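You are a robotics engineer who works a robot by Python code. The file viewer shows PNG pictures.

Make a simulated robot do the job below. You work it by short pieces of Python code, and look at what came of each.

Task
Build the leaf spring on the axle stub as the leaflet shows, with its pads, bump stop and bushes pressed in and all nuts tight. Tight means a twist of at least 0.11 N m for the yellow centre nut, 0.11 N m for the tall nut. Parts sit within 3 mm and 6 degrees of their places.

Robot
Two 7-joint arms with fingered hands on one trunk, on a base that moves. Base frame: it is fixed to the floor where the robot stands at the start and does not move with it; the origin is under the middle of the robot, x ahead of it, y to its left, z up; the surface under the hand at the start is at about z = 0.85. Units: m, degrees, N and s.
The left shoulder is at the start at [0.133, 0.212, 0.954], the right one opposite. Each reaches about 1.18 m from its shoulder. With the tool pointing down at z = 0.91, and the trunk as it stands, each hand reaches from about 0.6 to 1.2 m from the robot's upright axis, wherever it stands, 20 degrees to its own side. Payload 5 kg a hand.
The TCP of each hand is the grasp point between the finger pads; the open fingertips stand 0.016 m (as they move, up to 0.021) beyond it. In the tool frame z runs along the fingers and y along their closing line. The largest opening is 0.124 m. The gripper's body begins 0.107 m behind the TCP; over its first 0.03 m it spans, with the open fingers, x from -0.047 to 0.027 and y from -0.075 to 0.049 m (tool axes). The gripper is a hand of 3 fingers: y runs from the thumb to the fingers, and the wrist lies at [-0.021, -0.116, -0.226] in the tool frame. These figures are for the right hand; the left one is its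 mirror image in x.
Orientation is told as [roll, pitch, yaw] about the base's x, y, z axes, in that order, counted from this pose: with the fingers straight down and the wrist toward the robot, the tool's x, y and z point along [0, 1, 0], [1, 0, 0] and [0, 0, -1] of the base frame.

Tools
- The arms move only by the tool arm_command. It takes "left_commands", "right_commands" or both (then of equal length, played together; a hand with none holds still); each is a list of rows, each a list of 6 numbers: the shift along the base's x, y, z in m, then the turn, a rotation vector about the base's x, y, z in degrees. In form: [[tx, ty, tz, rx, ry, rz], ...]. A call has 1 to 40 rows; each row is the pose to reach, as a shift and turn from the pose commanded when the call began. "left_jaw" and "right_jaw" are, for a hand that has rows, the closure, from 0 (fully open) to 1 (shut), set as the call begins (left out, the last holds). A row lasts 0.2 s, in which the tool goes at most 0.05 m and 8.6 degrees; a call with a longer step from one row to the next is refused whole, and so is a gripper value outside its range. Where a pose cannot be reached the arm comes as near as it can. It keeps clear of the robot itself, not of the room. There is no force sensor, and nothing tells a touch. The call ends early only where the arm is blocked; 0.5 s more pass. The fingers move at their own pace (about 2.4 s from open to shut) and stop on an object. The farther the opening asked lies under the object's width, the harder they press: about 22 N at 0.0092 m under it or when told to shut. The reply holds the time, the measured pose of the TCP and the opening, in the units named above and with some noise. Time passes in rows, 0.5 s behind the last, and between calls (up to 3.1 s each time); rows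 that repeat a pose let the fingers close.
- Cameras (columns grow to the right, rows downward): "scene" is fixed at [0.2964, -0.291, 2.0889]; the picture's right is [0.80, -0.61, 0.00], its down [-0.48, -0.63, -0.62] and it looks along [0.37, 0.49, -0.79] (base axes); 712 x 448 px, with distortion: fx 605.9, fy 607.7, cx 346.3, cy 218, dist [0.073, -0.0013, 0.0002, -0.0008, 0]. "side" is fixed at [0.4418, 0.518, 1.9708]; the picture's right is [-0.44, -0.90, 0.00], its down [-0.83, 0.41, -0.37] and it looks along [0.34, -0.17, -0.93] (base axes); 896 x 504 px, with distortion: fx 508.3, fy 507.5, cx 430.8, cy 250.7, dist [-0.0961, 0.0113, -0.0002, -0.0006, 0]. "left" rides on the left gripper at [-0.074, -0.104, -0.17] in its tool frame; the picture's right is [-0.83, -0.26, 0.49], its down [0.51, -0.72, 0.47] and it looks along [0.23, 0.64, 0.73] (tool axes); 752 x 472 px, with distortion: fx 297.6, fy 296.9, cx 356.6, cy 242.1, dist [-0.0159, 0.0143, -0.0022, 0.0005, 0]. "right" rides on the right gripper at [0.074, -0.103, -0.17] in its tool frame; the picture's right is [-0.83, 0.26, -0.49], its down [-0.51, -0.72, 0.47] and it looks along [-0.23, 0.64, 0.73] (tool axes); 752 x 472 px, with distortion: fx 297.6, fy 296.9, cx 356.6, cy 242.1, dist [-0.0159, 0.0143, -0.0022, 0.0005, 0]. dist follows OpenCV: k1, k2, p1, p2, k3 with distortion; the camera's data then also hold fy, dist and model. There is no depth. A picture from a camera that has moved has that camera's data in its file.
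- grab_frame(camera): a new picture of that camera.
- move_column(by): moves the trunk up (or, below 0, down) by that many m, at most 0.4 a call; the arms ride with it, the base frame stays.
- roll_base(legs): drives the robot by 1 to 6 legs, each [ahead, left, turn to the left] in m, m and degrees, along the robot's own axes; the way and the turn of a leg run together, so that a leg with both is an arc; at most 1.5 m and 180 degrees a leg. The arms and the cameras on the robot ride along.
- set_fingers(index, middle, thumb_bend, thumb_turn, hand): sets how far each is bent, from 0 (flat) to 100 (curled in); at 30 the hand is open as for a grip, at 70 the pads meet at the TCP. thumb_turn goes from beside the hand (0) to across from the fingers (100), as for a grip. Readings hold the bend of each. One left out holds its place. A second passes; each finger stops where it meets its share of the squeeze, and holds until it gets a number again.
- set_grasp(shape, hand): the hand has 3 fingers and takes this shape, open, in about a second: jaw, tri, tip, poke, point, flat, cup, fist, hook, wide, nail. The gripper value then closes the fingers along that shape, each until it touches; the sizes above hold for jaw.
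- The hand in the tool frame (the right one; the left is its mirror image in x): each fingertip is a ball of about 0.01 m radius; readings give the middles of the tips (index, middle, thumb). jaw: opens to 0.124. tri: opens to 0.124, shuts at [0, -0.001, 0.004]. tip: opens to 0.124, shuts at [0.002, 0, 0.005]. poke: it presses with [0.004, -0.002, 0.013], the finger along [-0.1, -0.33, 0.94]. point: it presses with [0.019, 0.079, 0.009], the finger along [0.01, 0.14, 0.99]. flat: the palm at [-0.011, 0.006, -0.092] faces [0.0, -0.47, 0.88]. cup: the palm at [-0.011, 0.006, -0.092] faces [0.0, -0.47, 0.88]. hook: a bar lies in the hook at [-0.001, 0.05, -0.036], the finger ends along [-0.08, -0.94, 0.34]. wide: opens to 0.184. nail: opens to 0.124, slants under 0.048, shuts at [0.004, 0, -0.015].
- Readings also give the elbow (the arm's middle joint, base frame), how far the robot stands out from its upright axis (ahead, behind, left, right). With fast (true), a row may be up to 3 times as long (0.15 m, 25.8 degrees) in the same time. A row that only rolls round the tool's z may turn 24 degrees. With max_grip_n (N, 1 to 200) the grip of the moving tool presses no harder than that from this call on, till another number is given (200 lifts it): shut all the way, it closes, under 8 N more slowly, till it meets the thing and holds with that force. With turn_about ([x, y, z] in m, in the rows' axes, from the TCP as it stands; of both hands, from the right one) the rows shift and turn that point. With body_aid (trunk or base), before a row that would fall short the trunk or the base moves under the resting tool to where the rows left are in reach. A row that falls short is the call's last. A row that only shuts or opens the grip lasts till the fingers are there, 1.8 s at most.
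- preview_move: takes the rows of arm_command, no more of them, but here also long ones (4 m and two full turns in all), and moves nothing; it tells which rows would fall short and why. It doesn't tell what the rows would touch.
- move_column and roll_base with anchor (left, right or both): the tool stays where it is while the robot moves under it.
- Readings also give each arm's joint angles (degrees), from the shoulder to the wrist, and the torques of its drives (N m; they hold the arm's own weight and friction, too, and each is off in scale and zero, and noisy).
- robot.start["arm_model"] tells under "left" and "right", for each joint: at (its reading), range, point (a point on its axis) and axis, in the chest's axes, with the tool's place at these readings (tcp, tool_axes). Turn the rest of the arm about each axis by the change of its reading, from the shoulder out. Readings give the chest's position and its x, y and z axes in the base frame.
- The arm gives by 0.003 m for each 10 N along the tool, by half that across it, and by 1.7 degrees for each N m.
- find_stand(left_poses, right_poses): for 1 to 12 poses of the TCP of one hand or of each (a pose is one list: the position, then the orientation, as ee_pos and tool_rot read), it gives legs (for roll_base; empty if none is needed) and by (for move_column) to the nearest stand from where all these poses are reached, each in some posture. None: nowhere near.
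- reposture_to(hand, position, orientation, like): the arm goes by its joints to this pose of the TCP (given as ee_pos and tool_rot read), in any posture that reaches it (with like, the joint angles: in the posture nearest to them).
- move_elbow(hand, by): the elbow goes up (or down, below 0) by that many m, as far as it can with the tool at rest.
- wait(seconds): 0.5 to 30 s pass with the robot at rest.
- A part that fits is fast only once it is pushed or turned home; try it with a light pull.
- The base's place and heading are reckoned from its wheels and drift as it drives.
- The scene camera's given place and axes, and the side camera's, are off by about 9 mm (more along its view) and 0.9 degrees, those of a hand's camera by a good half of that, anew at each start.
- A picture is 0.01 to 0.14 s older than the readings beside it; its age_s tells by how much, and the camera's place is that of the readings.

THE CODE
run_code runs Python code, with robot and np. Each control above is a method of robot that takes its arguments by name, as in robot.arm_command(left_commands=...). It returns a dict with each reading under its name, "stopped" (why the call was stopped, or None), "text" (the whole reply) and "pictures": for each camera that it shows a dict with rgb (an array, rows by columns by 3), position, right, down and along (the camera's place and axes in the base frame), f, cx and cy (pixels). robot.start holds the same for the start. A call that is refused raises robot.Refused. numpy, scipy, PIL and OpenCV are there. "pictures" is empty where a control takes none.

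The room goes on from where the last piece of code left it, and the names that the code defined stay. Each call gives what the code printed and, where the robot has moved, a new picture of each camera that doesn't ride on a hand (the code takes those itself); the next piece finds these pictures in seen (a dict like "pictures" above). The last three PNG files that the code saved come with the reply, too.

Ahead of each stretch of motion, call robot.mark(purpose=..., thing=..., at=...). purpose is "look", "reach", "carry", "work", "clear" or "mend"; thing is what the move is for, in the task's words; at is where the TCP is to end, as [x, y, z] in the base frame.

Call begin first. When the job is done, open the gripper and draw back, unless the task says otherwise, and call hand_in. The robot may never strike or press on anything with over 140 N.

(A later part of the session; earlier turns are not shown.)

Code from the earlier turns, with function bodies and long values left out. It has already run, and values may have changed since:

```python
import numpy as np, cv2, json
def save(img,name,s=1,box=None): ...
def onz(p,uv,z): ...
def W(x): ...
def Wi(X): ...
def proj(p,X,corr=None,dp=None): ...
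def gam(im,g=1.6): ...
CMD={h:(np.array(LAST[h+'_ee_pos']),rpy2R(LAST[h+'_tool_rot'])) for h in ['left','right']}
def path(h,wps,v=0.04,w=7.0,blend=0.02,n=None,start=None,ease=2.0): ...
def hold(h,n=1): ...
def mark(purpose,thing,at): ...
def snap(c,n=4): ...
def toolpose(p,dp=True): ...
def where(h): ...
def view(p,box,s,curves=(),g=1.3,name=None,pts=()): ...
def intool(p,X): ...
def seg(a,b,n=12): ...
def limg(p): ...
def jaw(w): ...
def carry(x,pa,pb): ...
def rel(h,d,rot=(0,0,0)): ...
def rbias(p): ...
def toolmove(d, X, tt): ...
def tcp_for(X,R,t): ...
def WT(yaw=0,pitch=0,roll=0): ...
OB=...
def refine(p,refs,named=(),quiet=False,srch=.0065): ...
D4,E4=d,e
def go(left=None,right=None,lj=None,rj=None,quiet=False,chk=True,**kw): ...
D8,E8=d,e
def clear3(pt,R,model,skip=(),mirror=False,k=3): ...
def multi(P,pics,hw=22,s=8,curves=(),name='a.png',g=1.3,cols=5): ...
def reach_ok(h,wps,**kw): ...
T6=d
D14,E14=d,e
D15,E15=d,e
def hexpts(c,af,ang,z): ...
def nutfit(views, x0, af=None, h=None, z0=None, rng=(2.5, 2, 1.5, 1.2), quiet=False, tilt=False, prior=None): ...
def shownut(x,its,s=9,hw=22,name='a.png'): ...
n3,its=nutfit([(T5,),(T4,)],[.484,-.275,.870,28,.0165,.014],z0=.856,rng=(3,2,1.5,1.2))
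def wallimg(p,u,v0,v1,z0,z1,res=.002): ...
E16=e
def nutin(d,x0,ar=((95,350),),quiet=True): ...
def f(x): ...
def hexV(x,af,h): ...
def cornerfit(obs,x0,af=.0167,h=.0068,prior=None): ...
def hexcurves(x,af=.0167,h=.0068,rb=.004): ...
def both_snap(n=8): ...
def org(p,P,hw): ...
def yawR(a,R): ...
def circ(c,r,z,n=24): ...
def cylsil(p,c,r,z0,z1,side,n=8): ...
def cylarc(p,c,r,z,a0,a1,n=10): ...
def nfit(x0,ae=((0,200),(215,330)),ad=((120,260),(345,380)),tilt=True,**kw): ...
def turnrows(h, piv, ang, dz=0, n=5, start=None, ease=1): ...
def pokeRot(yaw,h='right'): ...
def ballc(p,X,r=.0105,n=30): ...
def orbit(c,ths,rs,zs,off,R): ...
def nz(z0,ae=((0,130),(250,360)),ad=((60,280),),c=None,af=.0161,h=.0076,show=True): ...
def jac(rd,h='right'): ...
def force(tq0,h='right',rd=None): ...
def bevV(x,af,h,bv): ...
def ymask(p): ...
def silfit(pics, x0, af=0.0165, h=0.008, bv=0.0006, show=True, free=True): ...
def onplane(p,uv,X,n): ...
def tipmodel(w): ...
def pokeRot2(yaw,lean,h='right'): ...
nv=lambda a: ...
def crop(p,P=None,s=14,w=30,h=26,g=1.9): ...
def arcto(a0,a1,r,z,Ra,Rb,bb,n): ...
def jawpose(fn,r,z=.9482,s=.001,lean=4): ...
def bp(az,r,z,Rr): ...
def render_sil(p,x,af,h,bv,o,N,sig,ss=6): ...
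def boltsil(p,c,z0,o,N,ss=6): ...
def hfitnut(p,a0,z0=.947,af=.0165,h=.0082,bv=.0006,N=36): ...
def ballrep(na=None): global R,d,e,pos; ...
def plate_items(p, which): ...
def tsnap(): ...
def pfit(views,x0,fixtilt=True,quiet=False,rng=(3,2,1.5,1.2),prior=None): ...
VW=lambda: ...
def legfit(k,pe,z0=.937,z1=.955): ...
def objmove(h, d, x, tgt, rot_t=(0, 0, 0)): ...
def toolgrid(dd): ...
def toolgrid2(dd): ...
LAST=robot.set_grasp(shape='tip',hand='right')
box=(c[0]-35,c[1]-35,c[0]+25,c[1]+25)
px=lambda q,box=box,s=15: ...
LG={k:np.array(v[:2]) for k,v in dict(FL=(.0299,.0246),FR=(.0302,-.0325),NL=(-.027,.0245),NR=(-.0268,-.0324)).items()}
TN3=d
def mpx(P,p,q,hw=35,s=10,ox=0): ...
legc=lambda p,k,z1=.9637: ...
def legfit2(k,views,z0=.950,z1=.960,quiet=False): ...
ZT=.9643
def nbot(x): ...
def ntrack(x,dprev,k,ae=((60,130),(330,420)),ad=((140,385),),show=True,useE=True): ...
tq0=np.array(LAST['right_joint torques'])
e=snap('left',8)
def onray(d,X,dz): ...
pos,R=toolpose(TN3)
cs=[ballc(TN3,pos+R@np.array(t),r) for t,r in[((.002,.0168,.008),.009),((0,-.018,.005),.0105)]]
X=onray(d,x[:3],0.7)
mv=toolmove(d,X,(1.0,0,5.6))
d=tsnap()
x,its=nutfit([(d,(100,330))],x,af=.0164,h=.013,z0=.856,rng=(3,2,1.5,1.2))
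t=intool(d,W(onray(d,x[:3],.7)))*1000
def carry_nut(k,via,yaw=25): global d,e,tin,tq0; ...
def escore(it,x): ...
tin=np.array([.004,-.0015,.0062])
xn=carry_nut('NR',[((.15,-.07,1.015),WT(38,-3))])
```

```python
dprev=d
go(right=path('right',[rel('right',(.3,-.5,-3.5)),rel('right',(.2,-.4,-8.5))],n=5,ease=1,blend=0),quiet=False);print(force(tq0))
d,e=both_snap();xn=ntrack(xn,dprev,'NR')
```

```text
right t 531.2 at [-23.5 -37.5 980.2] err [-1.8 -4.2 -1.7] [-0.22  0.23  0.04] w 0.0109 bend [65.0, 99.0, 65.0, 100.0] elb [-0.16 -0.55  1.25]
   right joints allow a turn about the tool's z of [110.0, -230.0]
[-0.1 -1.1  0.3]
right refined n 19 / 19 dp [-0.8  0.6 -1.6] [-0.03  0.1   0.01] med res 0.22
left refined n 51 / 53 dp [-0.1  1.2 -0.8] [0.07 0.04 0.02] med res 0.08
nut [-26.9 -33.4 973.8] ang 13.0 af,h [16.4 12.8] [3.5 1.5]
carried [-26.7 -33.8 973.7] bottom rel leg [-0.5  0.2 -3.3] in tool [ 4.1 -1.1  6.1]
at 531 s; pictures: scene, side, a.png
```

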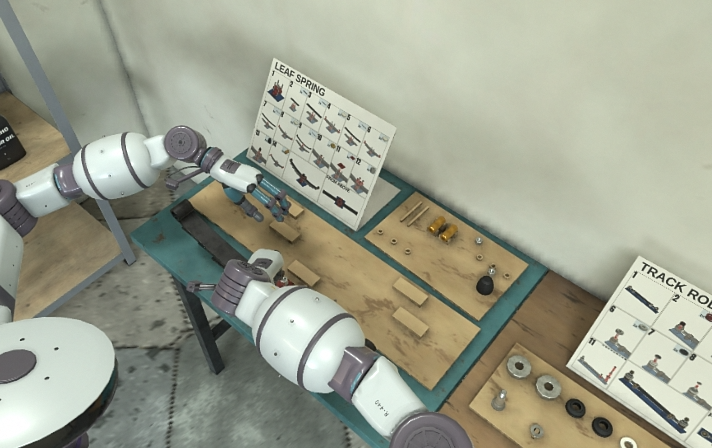

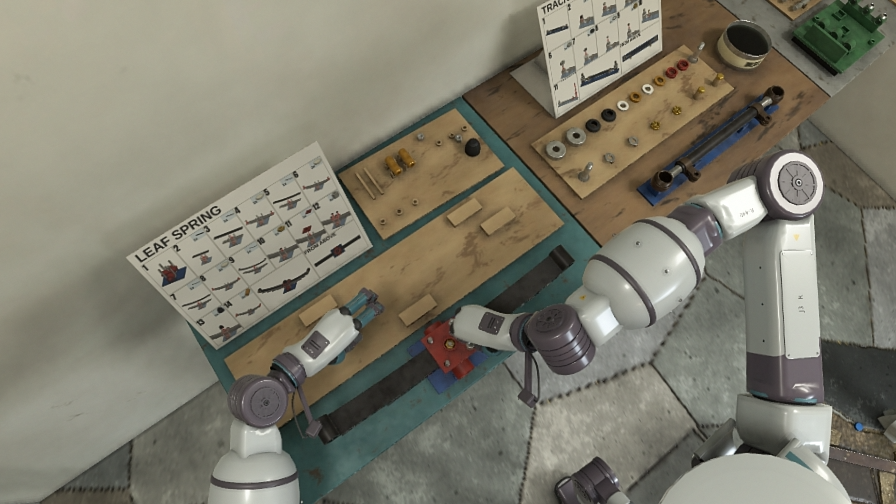

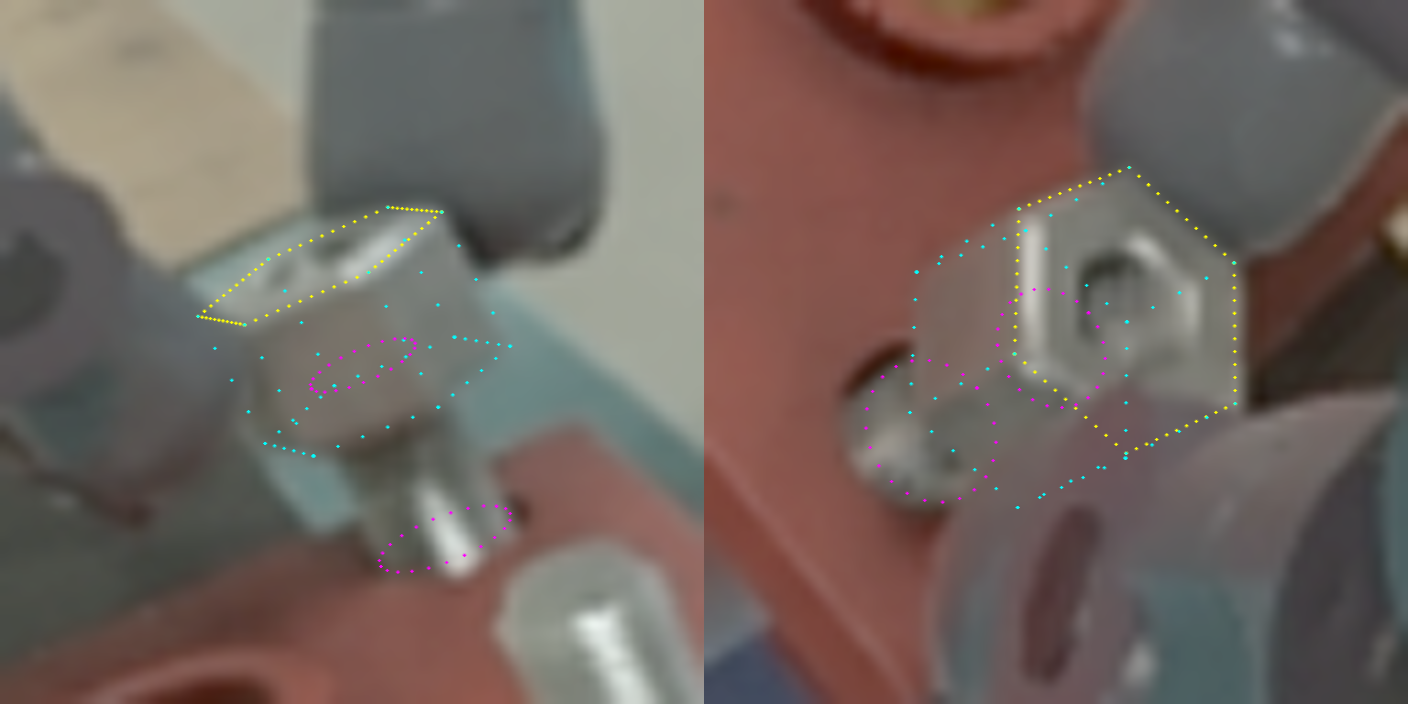

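```python
pos,R=toolpose(d)
cs=[np.vstack([seg(pos+R@np.array([0,y,.01]),pos+R@np.array([0,y,-.15]),17) for y in ys]) for ys in([0.],[.04],[.05],[.06])]
c=proj(e,pos);print(c)
view(e,(c[0]-200,c[1]-230,c[0]+100,c[1]+40),3,cs,g=1.4,name='a.png')
pos,R=toolpose(T6);print(np.round(Wi(pos)*1000))
wl=[seg(W([.542,-.5,z]),W([.542,0,z]),60) for z in(.8465,)]
view(T6,(0,0,752,472),1.5,wl,name='b.png');
```

```text
[528.9459 166.419 ]
[ 468. -366.  859.]
at 531 s; pictures: a.png, b.png
```

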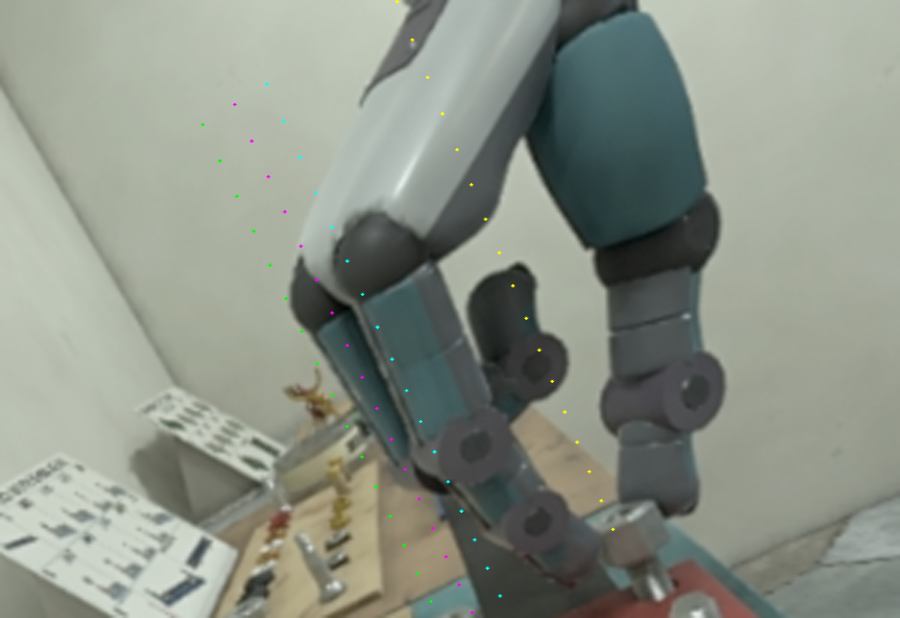

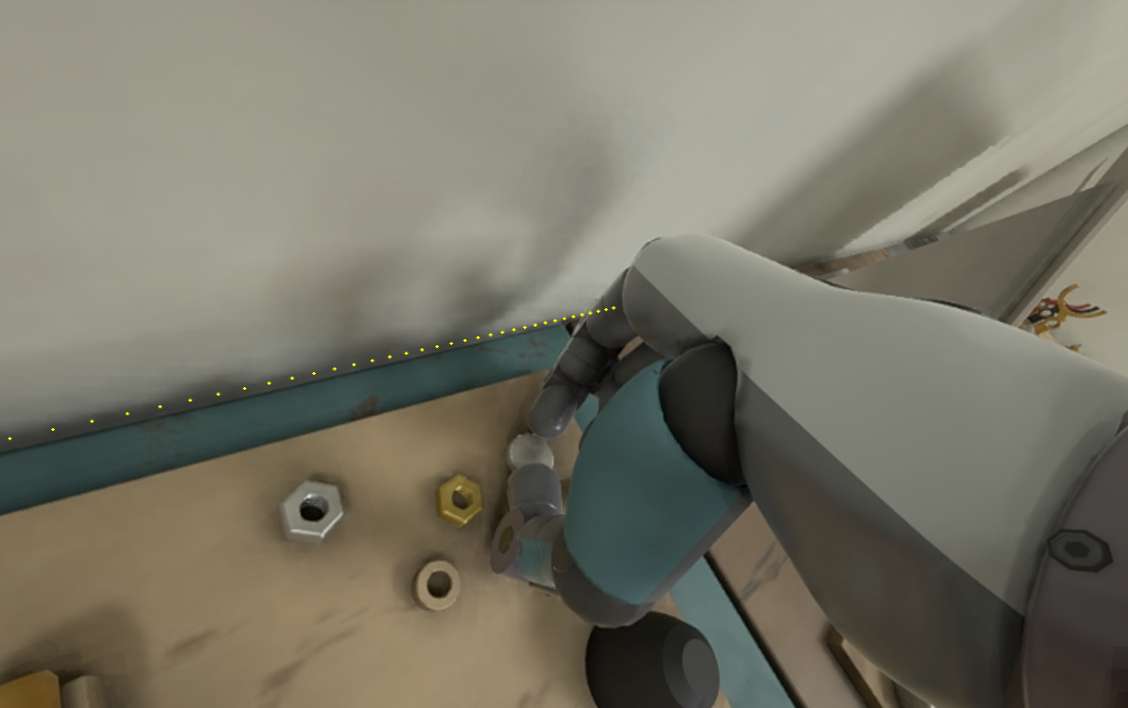

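```python
def leadin(k,ang=-34):
    b=rbias(d)[0];mark('work','tall nut',Wi(toolpose(d)[0])-[0,0,.006])
    r1_=path('right',[rel('right',(0,.5,-3))],n=2,ease=1)
    go(right=r1_+turnrows('right',LG[k]-b[:2]+[0,.0005],ang,dz=-3,n=5,start=r1_[-1]),quiet=False);print(force(tq0))
    mark('clear','tall nut',Wi(CMD['right'][0])+[0,0,.045])
    go(right=path('right',[rel('right',(0,0,.5))],n=2,ease=1),rj=jaw(.028),quiet=False)
def hover_nut(nn,yaw,via,hz=.030,b=(.003,.004,0)):
    global d,e,tq0,x
    Rg=WT(yaw,-3);tg=tcp_for(nn[:3],Rg,[.001,.0005,hz])+b
    mark('reach','tall nut',tg)
    p0=Wi(CMD['right'][0])
    go(right=path('right',[(p0+[0,0,.045],)]+via+[(tg+[-.006,0,.045],Rg),(tg,Rg)],v=.042,w=7.5,blend=.03,ease=3),quiet=False)
    tq0=np.array(LAST['right_joint torques'])
    d=tsnap();where('right')
    x,its=nutfit([(d,(100,400))],np.r_[nn[:4],.0164,.013],af=.0164,h=.013,z0=.856,rng=(4,3,1.5,1.2))
    print('in tool',np.round(intool(d,W(x[:3]))*1000,1))
    e=snap('left',8); refine(e,[E16,E15,E14,E8,E4],named=[])
    a=multi(x[:3]-[0,0,.007],[d],hw=35,s=10,curves=hexcurves(np.r_[x[:4],0,0],.0164,.013,.0045),name=None)
    b_=multi([.002,-.004,.958],[e],hw=70,s=5,name=None);save(np.hstack([a,b_]),'a.png');save(gam(d['rgb'],1.3),'b.png')
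leadin('NR')
hover_nut(n3,-36.3,[((.24,-.13,1.0),WT(-22,-3))],b=(.001,.004,0))
```

```text
right t 533.1 at [-26.4 -36.7 975.2] err [-2.1 -3.3 -0.7] [ 0.13  0.18 -0.05] w 0.011 bend [66.0, 100.0, 65.0, 100.0] elb [-0.12 -0.47  1.28]
   right joints allow a turn about the tool's z of [80.0, -270.0]
[ 0.  -2.6  2.2]
right t 534.8 at [-26.5 -36.6 975.2] err [-2.3 -3.1 -1.2] [0.13 0.18 0.05] w 0.027 bend [59.0, 93.0, 61.0, 100.0] elb [-0.12 -0.47  1.28]
   right joints allow a turn about the tool's z of [80.0, -270.0]
right t 539.1 at [ 482.1 -274.1  899.3] err [-1.4 -3.8  0.9] [ 0.14  0.02 -0.05] w 0.027 bend [59.0, 93.0, 61.0, 100.0] elb [-0.05 -0.36  1.14]
   right joints allow a turn about the tool's z of [20.0, -70.0]
right refined n 6 / 6 dp [ 2.1  0.3 -0.2] [ 0.03 -0.04  0.01] med res 0.36
right true [ 482.3 -274.2  899.4] rpy [  0.22  -2.91 -36.28] off cmd [-1.2 -4.   1. ]
nut [ 484.  -274.5  869. ] ang 26.1 af,h [16.4 13. ] []
in tool [-0.9 -1.7 30.1]
left refined n 50 / 52 dp [ 0.1  1.3 -0.8] [0.07 0.06 0.01] med res 0.07
at 539 s; pictures: scene, side, a.png, b.png
```

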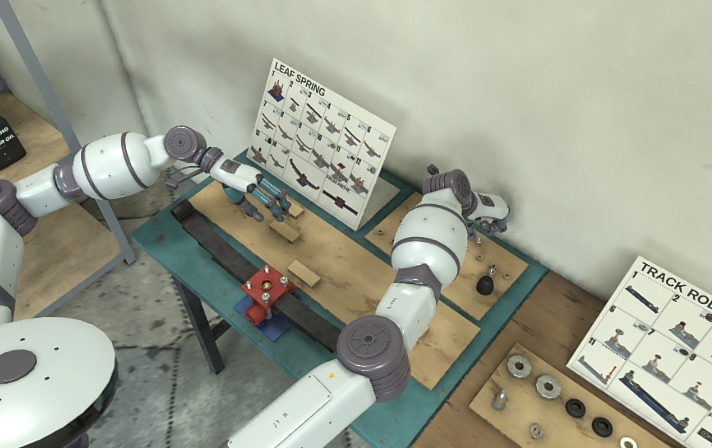

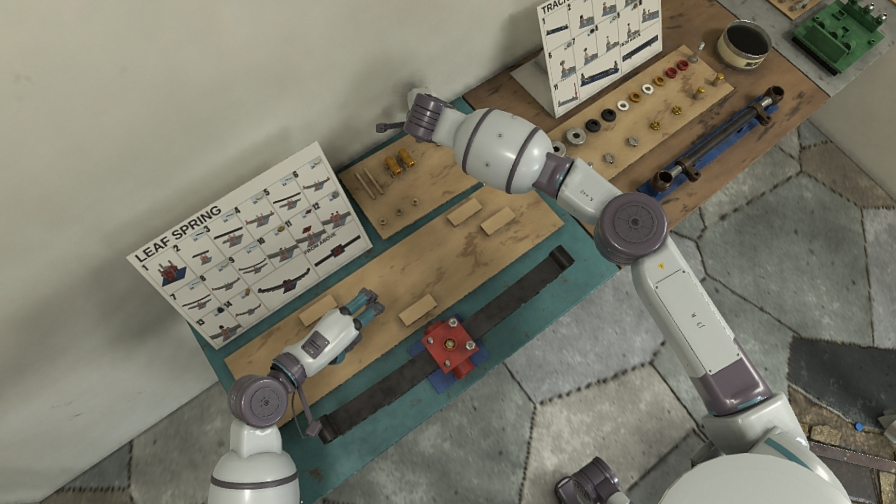

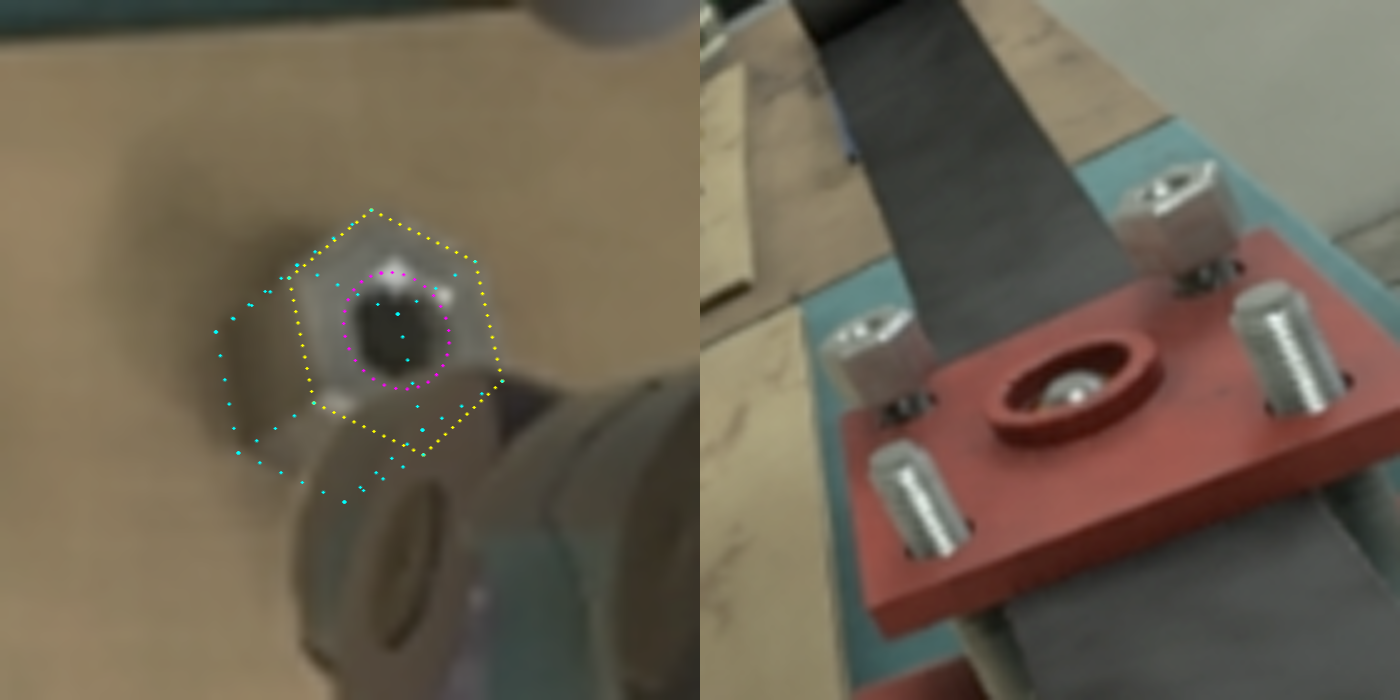

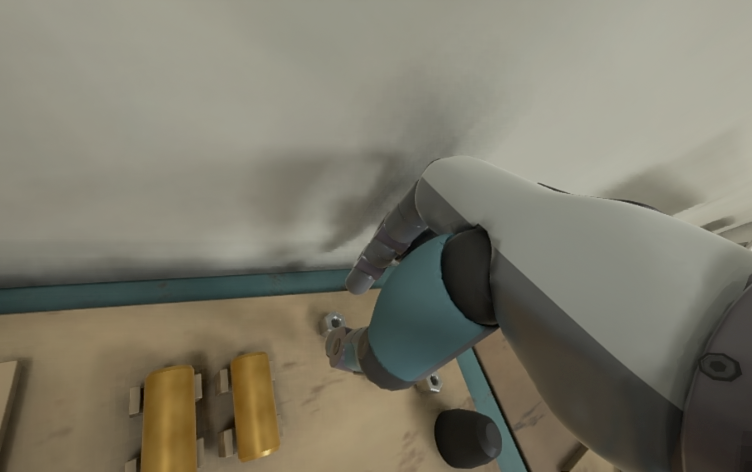

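```python
def down_pinch(dz=0.,comp=(0,0,0),zt=5.3):
    global d,x
    X=onray(d,x[:3],dz);mv=toolmove(d,X,(1.0,.5,zt))+comp;print(mv)
    go(right=path('right',[rel('right',mv*[1,1,.4]),rel('right',mv)],n=5,ease=1.5,blend=.01),quiet=False);print(force(tq0))
    d=tsnap();where('right');print(np.round(np.array(LAST['right_fingertips'])*1000).tolist())
    x,its=nutfit([(d,(100,330))],x,af=.0164,h=.013,z0=.856,rng=(3,2,1.5,1.2))
    t=intool(d,W(onray(d,x[:3],dz)))*1000;print('in tool',np.round(t,1))
    a=view(d,box,10,hexcurves(np.r_[x[:4],0,0],.0164,.013,.0045),g=1.7)
    if abs(t[0]-1)<1.7 and abs(t[1])<2.5 and t[2]<7.2:
        go(right=hold('right',1),rj=1.,max_grip_n=9,quiet=False)
        print(force(tq0),np.round(np.array(LAST['right_fingertips'])*1000).tolist())
        d=tsnap();a=np.hstack([a,view(d,box,10,g=1.7)])
    save(a,'a.png')
n3=x.copy();TN5=d
down_pinch()
```

```text
[ -1.8015  -0.9436 -24.9232]
right t 540.3 at [ 478.4 -273.4  876.7] err [-3.3 -2.2  3.2] [ 0.38 -0.16  0.26] w 0.0272 bend [59.0, 93.0, 61.0, 100.0] elb [-0.05 -0.36  1.13]
   right joints allow a turn about the tool's z of [20.0, -70.0]
[ 0.9 -1.2 -5.2]
refine: no landmarks
right true [ 478.8 -272.6  877. ] rpy [  0.19  -2.8  -36.12] off cmd [-2.9 -1.5  3.5]
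[[2.0, 24.0, 6.0], [-13.0, -5.0, -56.0], [0.0, -24.0, 3.0]]
nut [ 481.8 -273.8  869. ] ang 21.6 af,h [16.4 13. ] []
in tool [0.8 2.7 8.1]
at 540 s; pictures: scene, side, a.png
```

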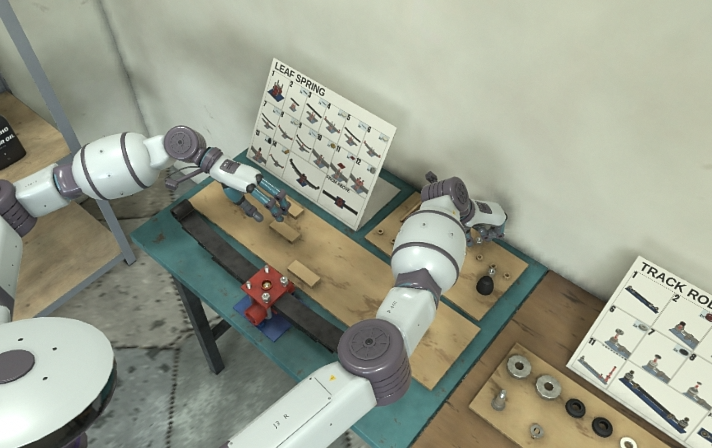

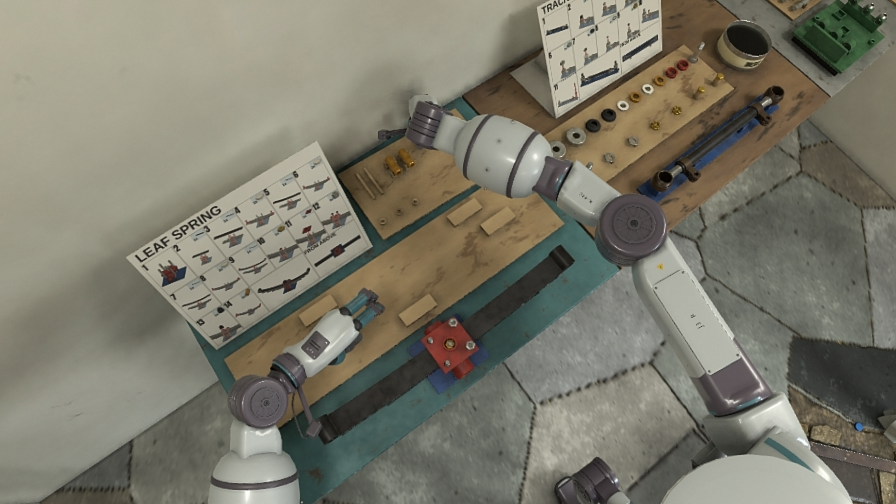

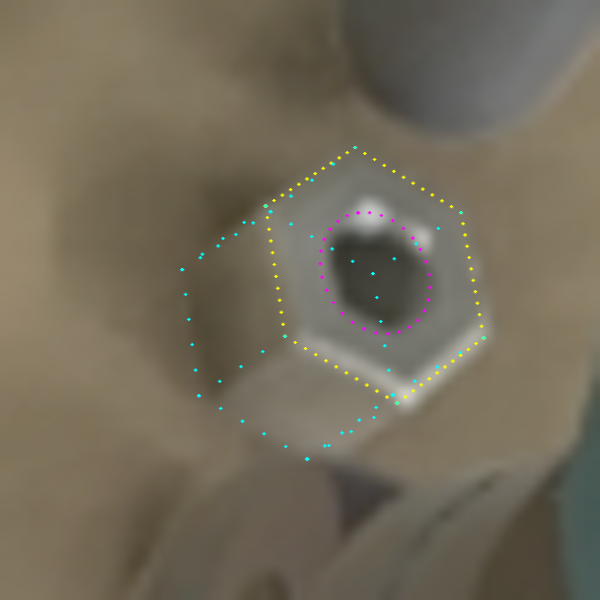

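```python
go(right=path('right',[rel('right',(0.3,0,1.2))],n=1,ease=1)+[path('right',[rel('right',(0.3,0,1.2))],n=1,ease=1)[-1]],rj=1.,max_grip_n=9,quiet=False)
print(force(tq0),np.round(np.array(LAST['right_fingertips'])*1000).tolist())
d=snap('right',8);save(view(d,box,10,g=1.7),'a.png')
c4=np.array([432,383.]);view(TN5,(c4[0]-30,c4[1]-30,c4[0]+30,c4[1]+30),12,g=1.6,name='b.png');print(Wi(onz(TN5,c4,.869)))
```

```text
right t 541.2 at [ 478.8 -273.   877.8] err [-3.2 -1.8  3.1] [ 0.44 -0.07  0.26] w 0.0097 bend [64.0, 93.0, 65.0, 100.0] elb [-0.05 -0.36  1.13]
   right joints allow a turn about the tool's z of [20.0, -70.0]
[ 2.3 -1.8 -5.4] [[3.0, 15.0, 6.0], [-12.0, -3.0, -56.0], [-0.0, -22.0, 5.0]]
[ 0.4209 -0.3483  0.869 ]
at 541 s; pictures: scene, side, a.png, b.png
```

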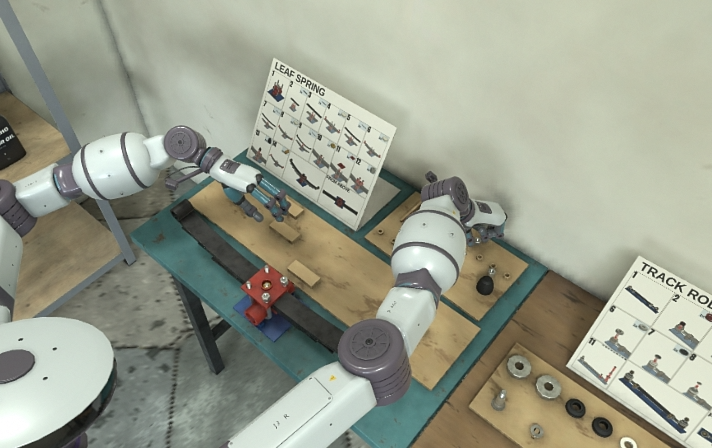

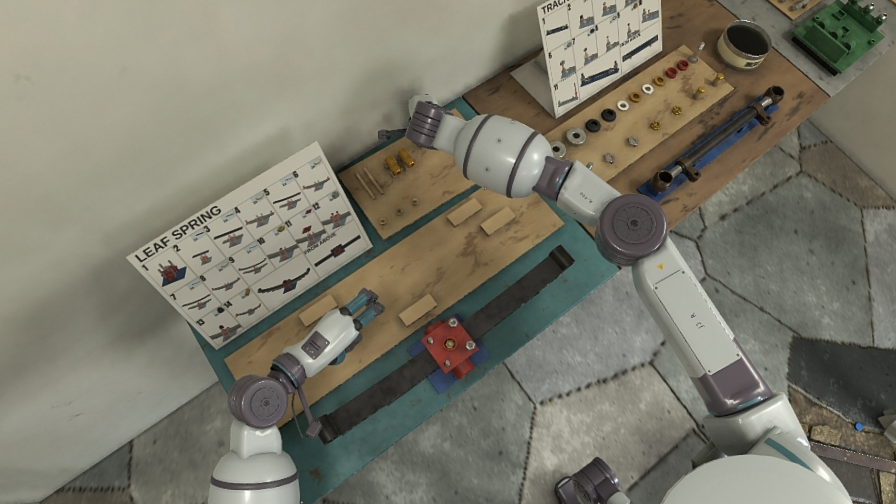

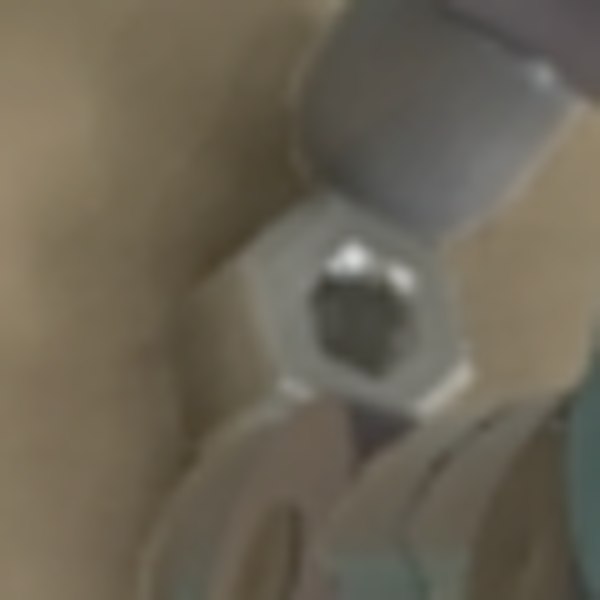

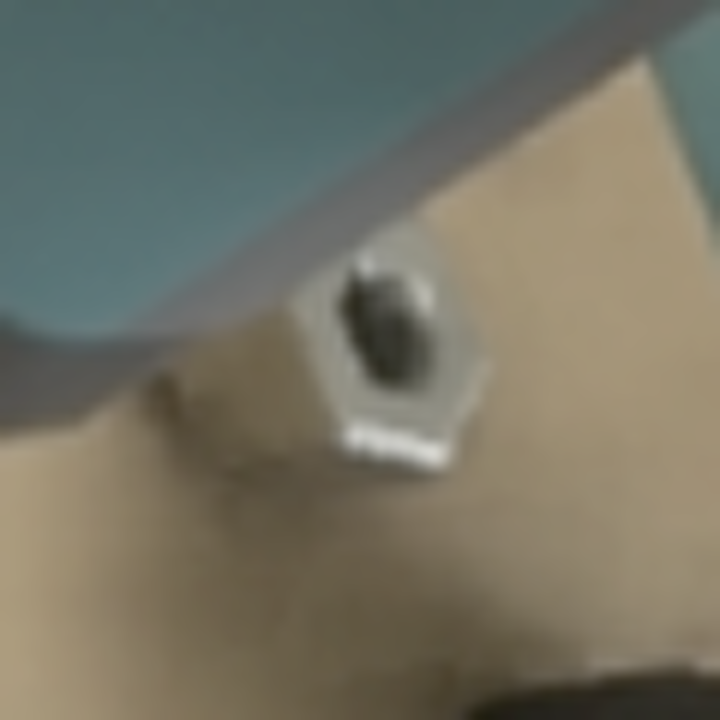

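```python
b4=(c4[0]-30,c4[1]-30)
p4=lambda q:np.array(b4)+(np.array(q)+.5)/12-.5
x4=cornerfit([(TN5,[p4(q) for q in[(285,300),(338,440),(448,472),(490,362),(420,215)]],[p4((190,455))])],np.r_[.421,-.349,.869,20,0,0],af=.0164,h=.013,prior=lambda x:[(x[2]-.869)/.0002,x[4]/.2,x[5]/.2])
n4=np.r_[x4[:4],.0164,.013]
tin=np.array([.0025,-.001,.0062])
xn=carry_nut('FL',[((.25,-.13,1.015),WT(-8,-3))])
```

```text
[ 422.7 -351.2  869.    32.7    0.    -0.1] res 1.39
right t 542.3 at [ 480.8 -275.4  887.3] err [-1.2 -4.2 -1.4] [ 0.14  0.02 -0.05] w 0.0119 bend [65.0, 99.0, 64.0, 100.0] elb [-0.05 -0.36  1.14]
   right joints allow a turn about the tool's z of [20.0, -70.0]
right t 546.5 at [ 32.8  22.4 988.7] err [-1.  -2.7 -1.6] [-0.13  0.27 -0.16] w 0.0142 bend [66.0, 99.0, 64.0, 100.0] elb [-0.12 -0.49  1.25]
   right joints allow a turn about the tool's z of [130.0, -220.0]
right refined n 43 / 44 dp [-0.1 -0.8 -3. ] [-0.13  0.03  0.09] med res 0.18
left refined n 50 / 52 dp [-0.   1.  -0.6] [0.08 0.06 0.02] med res 0.07
[-0.002  -0.0031 -0.0024]
1.307 [ 28.8  24.  981.9] [23.4 11.3 -0.1]
1.304 [ 28.7  24.  981.8] [24.1 11.3 -0.2]
1.287 [ 28.2  25.4 983. ] [14.2  0.4  0.6]
1.283 [ 28.3  25.3 982.9] [14.   0.1  1.1]
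bottom rel leg [-1.2  2.4  5. ] in tool [ 3.1 -2.3  6. ]
at 546 s; pictures: scene, side, a.png
```

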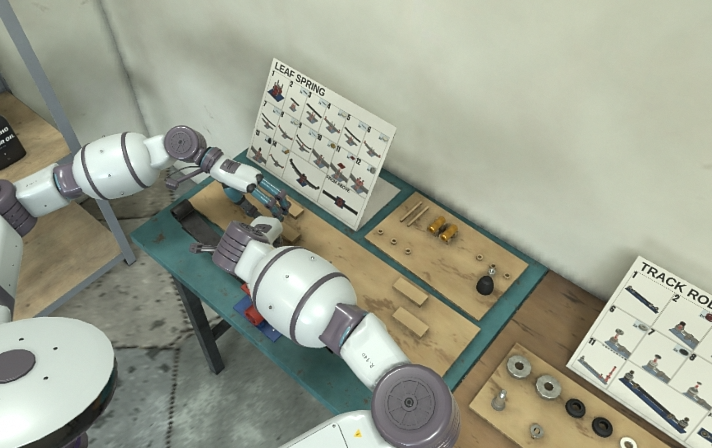

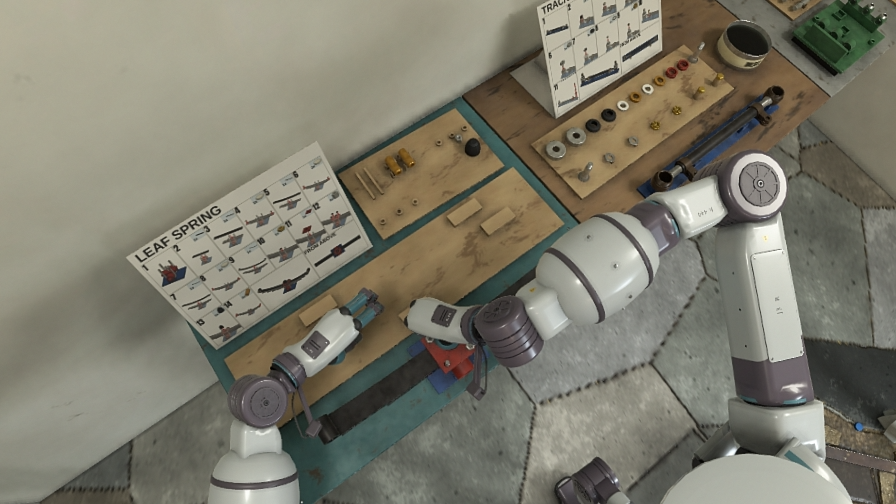

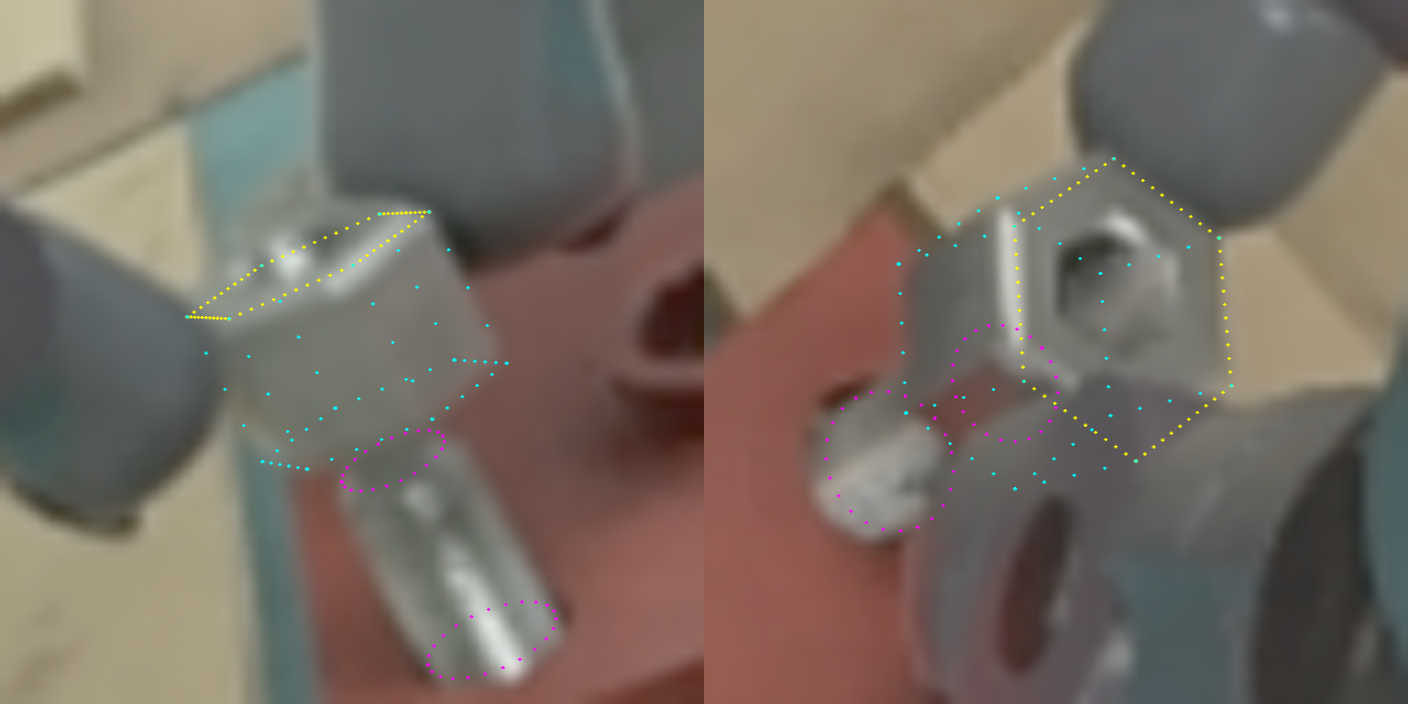

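```python
x0=np.r_[.0282,.0254,.983,14,.0164,.0128,0,0]
xn,its=nutfit([(e,(60,130),(330,420)),(d,(140,385))],x0,af=.0164,h=.0128,tilt=True,rng=(1.5,1.2,1.2,1.2),prior=lambda z:[z[6]/1.5,z[7]/1.5])
k='FL';print('bottom rel leg',np.round((nbot(xn)-np.r_[LG[k],ZT])*1000,1),'in tool',np.round(intool(d,W(xn[:3]))*1000,1))
multi(xn[:3]-[0,0,.009],[e,d],hw=32,s=11,g=1.7,name='a.png',curves=lambda p:hexcurves(np.r_[xn[:4],xn[6:8]],xn[4],xn[5],.0045)+[legc(p,k,ZT)])
legfit2('NL',[(e,(1,-1),.949,.961),(d,(1,-1),.949,.961)]);legfit2('FL',[(e,(1,-1),.949,.961),(d,(1,-1),.9475,.952)]);
```

```text
nut [ 28.1  25.4 983. ] ang 14.0 af,h [16.4 12.8] [0.2 0.2]
bottom rel leg [-1.9  1.3  5.9] in tool [ 4.6 -2.2  4.9]
fit [-26.78  23.84   4.97] sd [0.08 0.07 0.05] rms [(0.39, 8), (0.1, 8), (0.11, 8), (0.1, 8)]
fit [30.15 23.7   5.2 ] sd [0.08 0.1  0.06] rms [(0.06, 8), (0.1, 8), (0.09, 8), (0.08, 5)]
at 546 s; pictures: a.png
```

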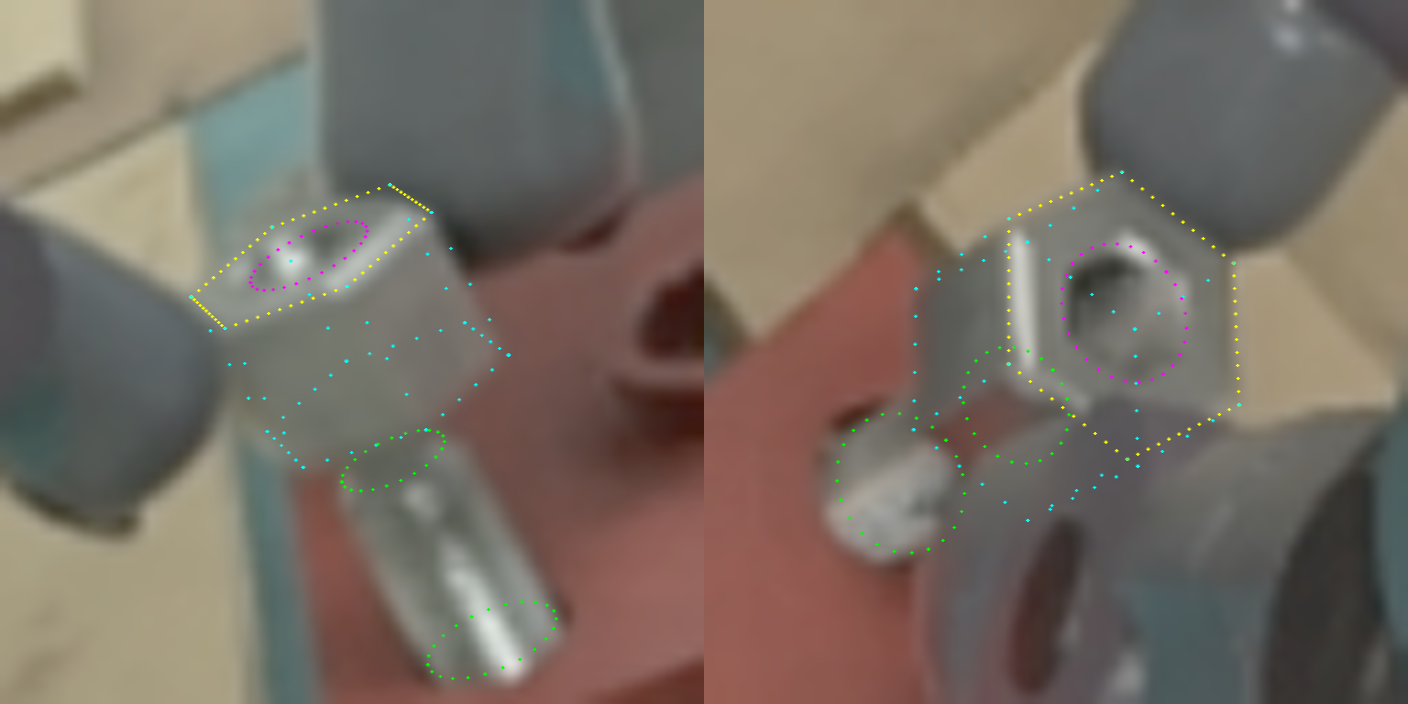

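```python
dprev=d
go(right=path('right',[rel('right',(1.6,-1.2,-5.3))],n=3,ease=1),quiet=False);print(force(tq0))
d,e=both_snap();xn=ntrack(xn,dprev,'FL')
y=nbot(carry(np.r_[nbot(x0*0+np.r_[.0283,.0254,.983,14,.0164,.0128,0,0]),0,0,0],dprev,d)[:3].tolist()+[0,0,0,0,0]) if False else carry(np.r_[.0283,.0254,.9702,0,0,0],dprev,d)[:3]
print('carried bottom',np.round((y-np.r_[LG['FL'],ZT])*1000,1))
```

```text
right t 547.4 at [ 33.7  21.1 985.5] err [-1.7 -2.8  0.5] [-0.04  0.31 -0.15] w 0.014 bend [66.0, 99.0, 64.0, 100.0] elb [-0.12 -0.49  1.25]
   right joints allow a turn about the tool's z of [130.0, -220.0]
[-0.5 -0.3  1.1]
right refined n 39 / 42 dp [ 0.7 -0.2 -2.9] [-0.09 -0.    0.1 ] med res 0.11
left refined n 49 / 51 dp [-0.2  1.1 -0.7] [0.08 0.05 0.03] med res 0.07
nut [ 30.   23.6 978.8] ang 17.6 af,h [16.4 12.8] [-1.6  0.7]
carried [ 30.1  23.6 979.1] bottom rel leg [-0.1 -0.8  1.7] in tool [ 4.7 -2.2  5.2]
carried bottom [ 0.2 -0.5  2. ]
at 547 s; pictures: scene, side, a.png
```

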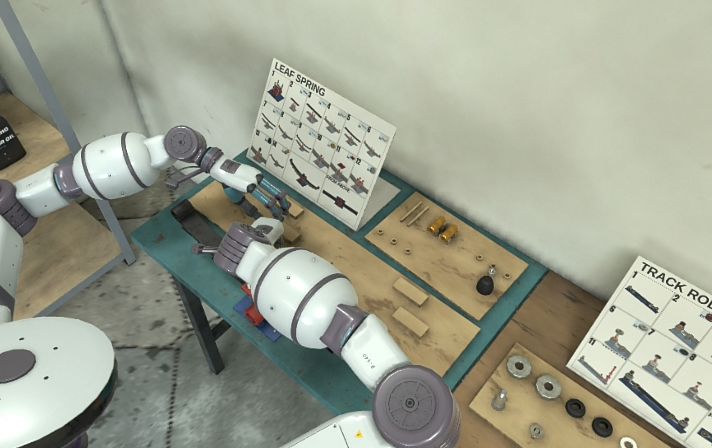

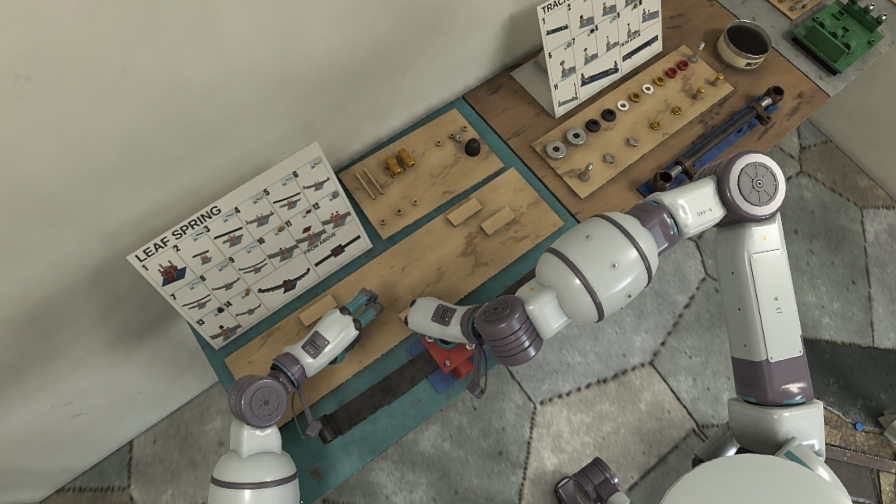

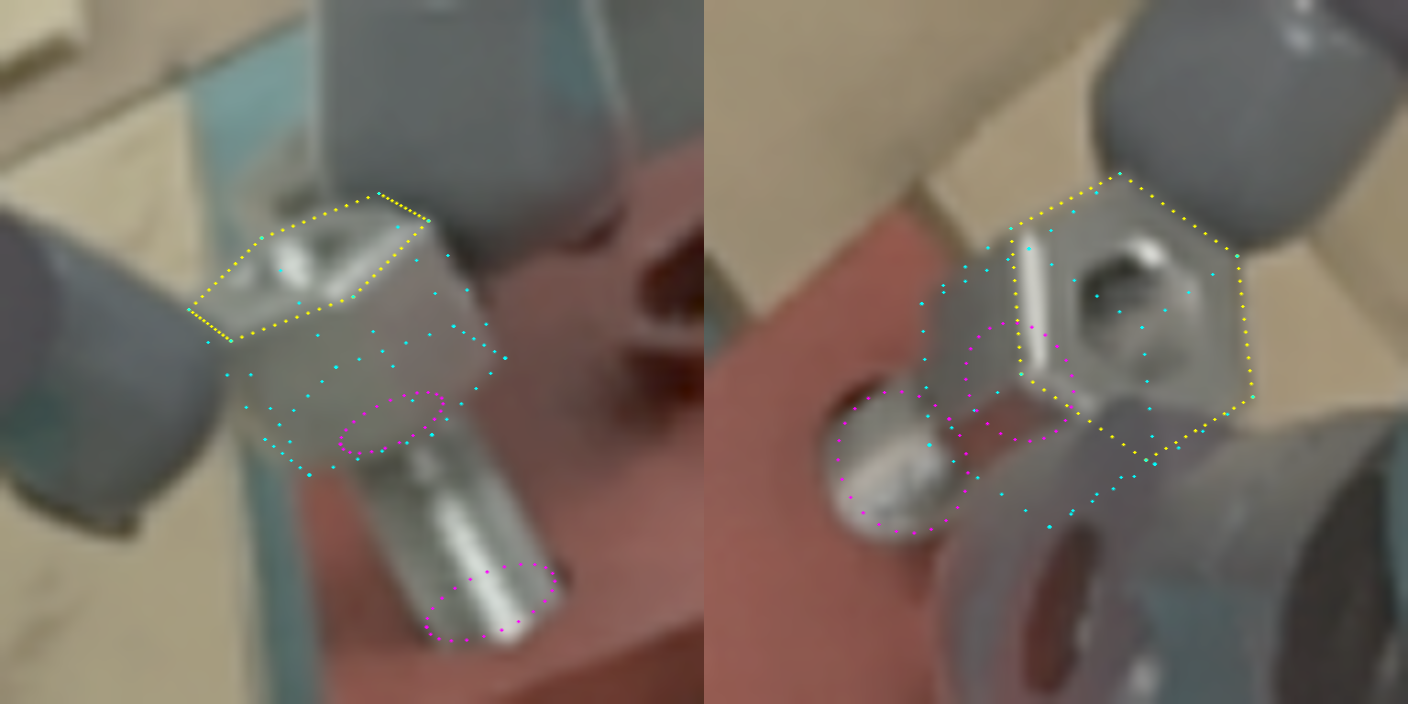

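```python
dprev=d
go(right=path('right',[rel('right',(0,.6,-5.5))],n=4,ease=1,blend=0),quiet=False);print(force(tq0))
d,e=both_snap();xn=ntrack(xn,dprev,'FL')
for k_ in('n1','n2','n3'): OB.pop(k_,None)
for y in(32.7,-27.3,-87.3):
    Rg=WT(y,-3);print(y,reach_ok('right',[((.03,.02,1.02),WT(-9,-3)),((*n4[:2],.925),Rg),((*n4[:2],.875),Rg)]),clear3([*n4[:2],.875],Rg,tipmodel(.028),skip=('n4',),k=4))
print([c.cell_contents for c in OB['stop'].__closure__])
```

```text
right t 548.4 at [ 33.1  22.3 980.5] err [-2.3 -2.3  1. ] [-0.08  0.18 -0.26] w 0.014 bend [66.0, 99.0, 64.0, 100.0] elb [-0.12 -0.48  1.25]
   right joints allow a turn about the tool's z of [130.0, -220.0]
[-0.1  0.5 -0.3]
right refined n 44 / 44 dp [-0.1 -0.5 -0.6] [-0.08  0.03  0.22] med res 0.2
left refined n 45 / 47 dp [-0.1  1.2 -0.7] [0.07 0.05 0.02] med res 0.09
nut [ 29.1  24.6 974.2] ang 15.5 af,h [16.4 12.8] [-1.9 -0.7]
carried [ 29.1  24.6 974.3] bottom rel leg [-0.7  0.1 -2.9] in tool [ 4.7 -2.2  5.3]
32.7 ok [('stop', -14.6), ('r5', -3.9), ('r4', 15.3), ('r6', 24.4)]
-27.3 ok [('stop', -4.2), ('r5', 1.6), ('r6', 7.9), ('r4', 36.3)]
-87.3 ok [('r6', 1.5), ('r5', 7.9), ('r4', 13.8), ('stop', 23.9)]
Traceback (most recent call last):
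  File "code383", line 7, in <module>
    print([c.cell_contents for c in OB['stop'].__closure__])
                                    ^^^^^^^^^^^^^^^^^^^^^^
TypeError: 'NoneType' object is not iterable
at 548 s; pictures: scene, side, a.png
```

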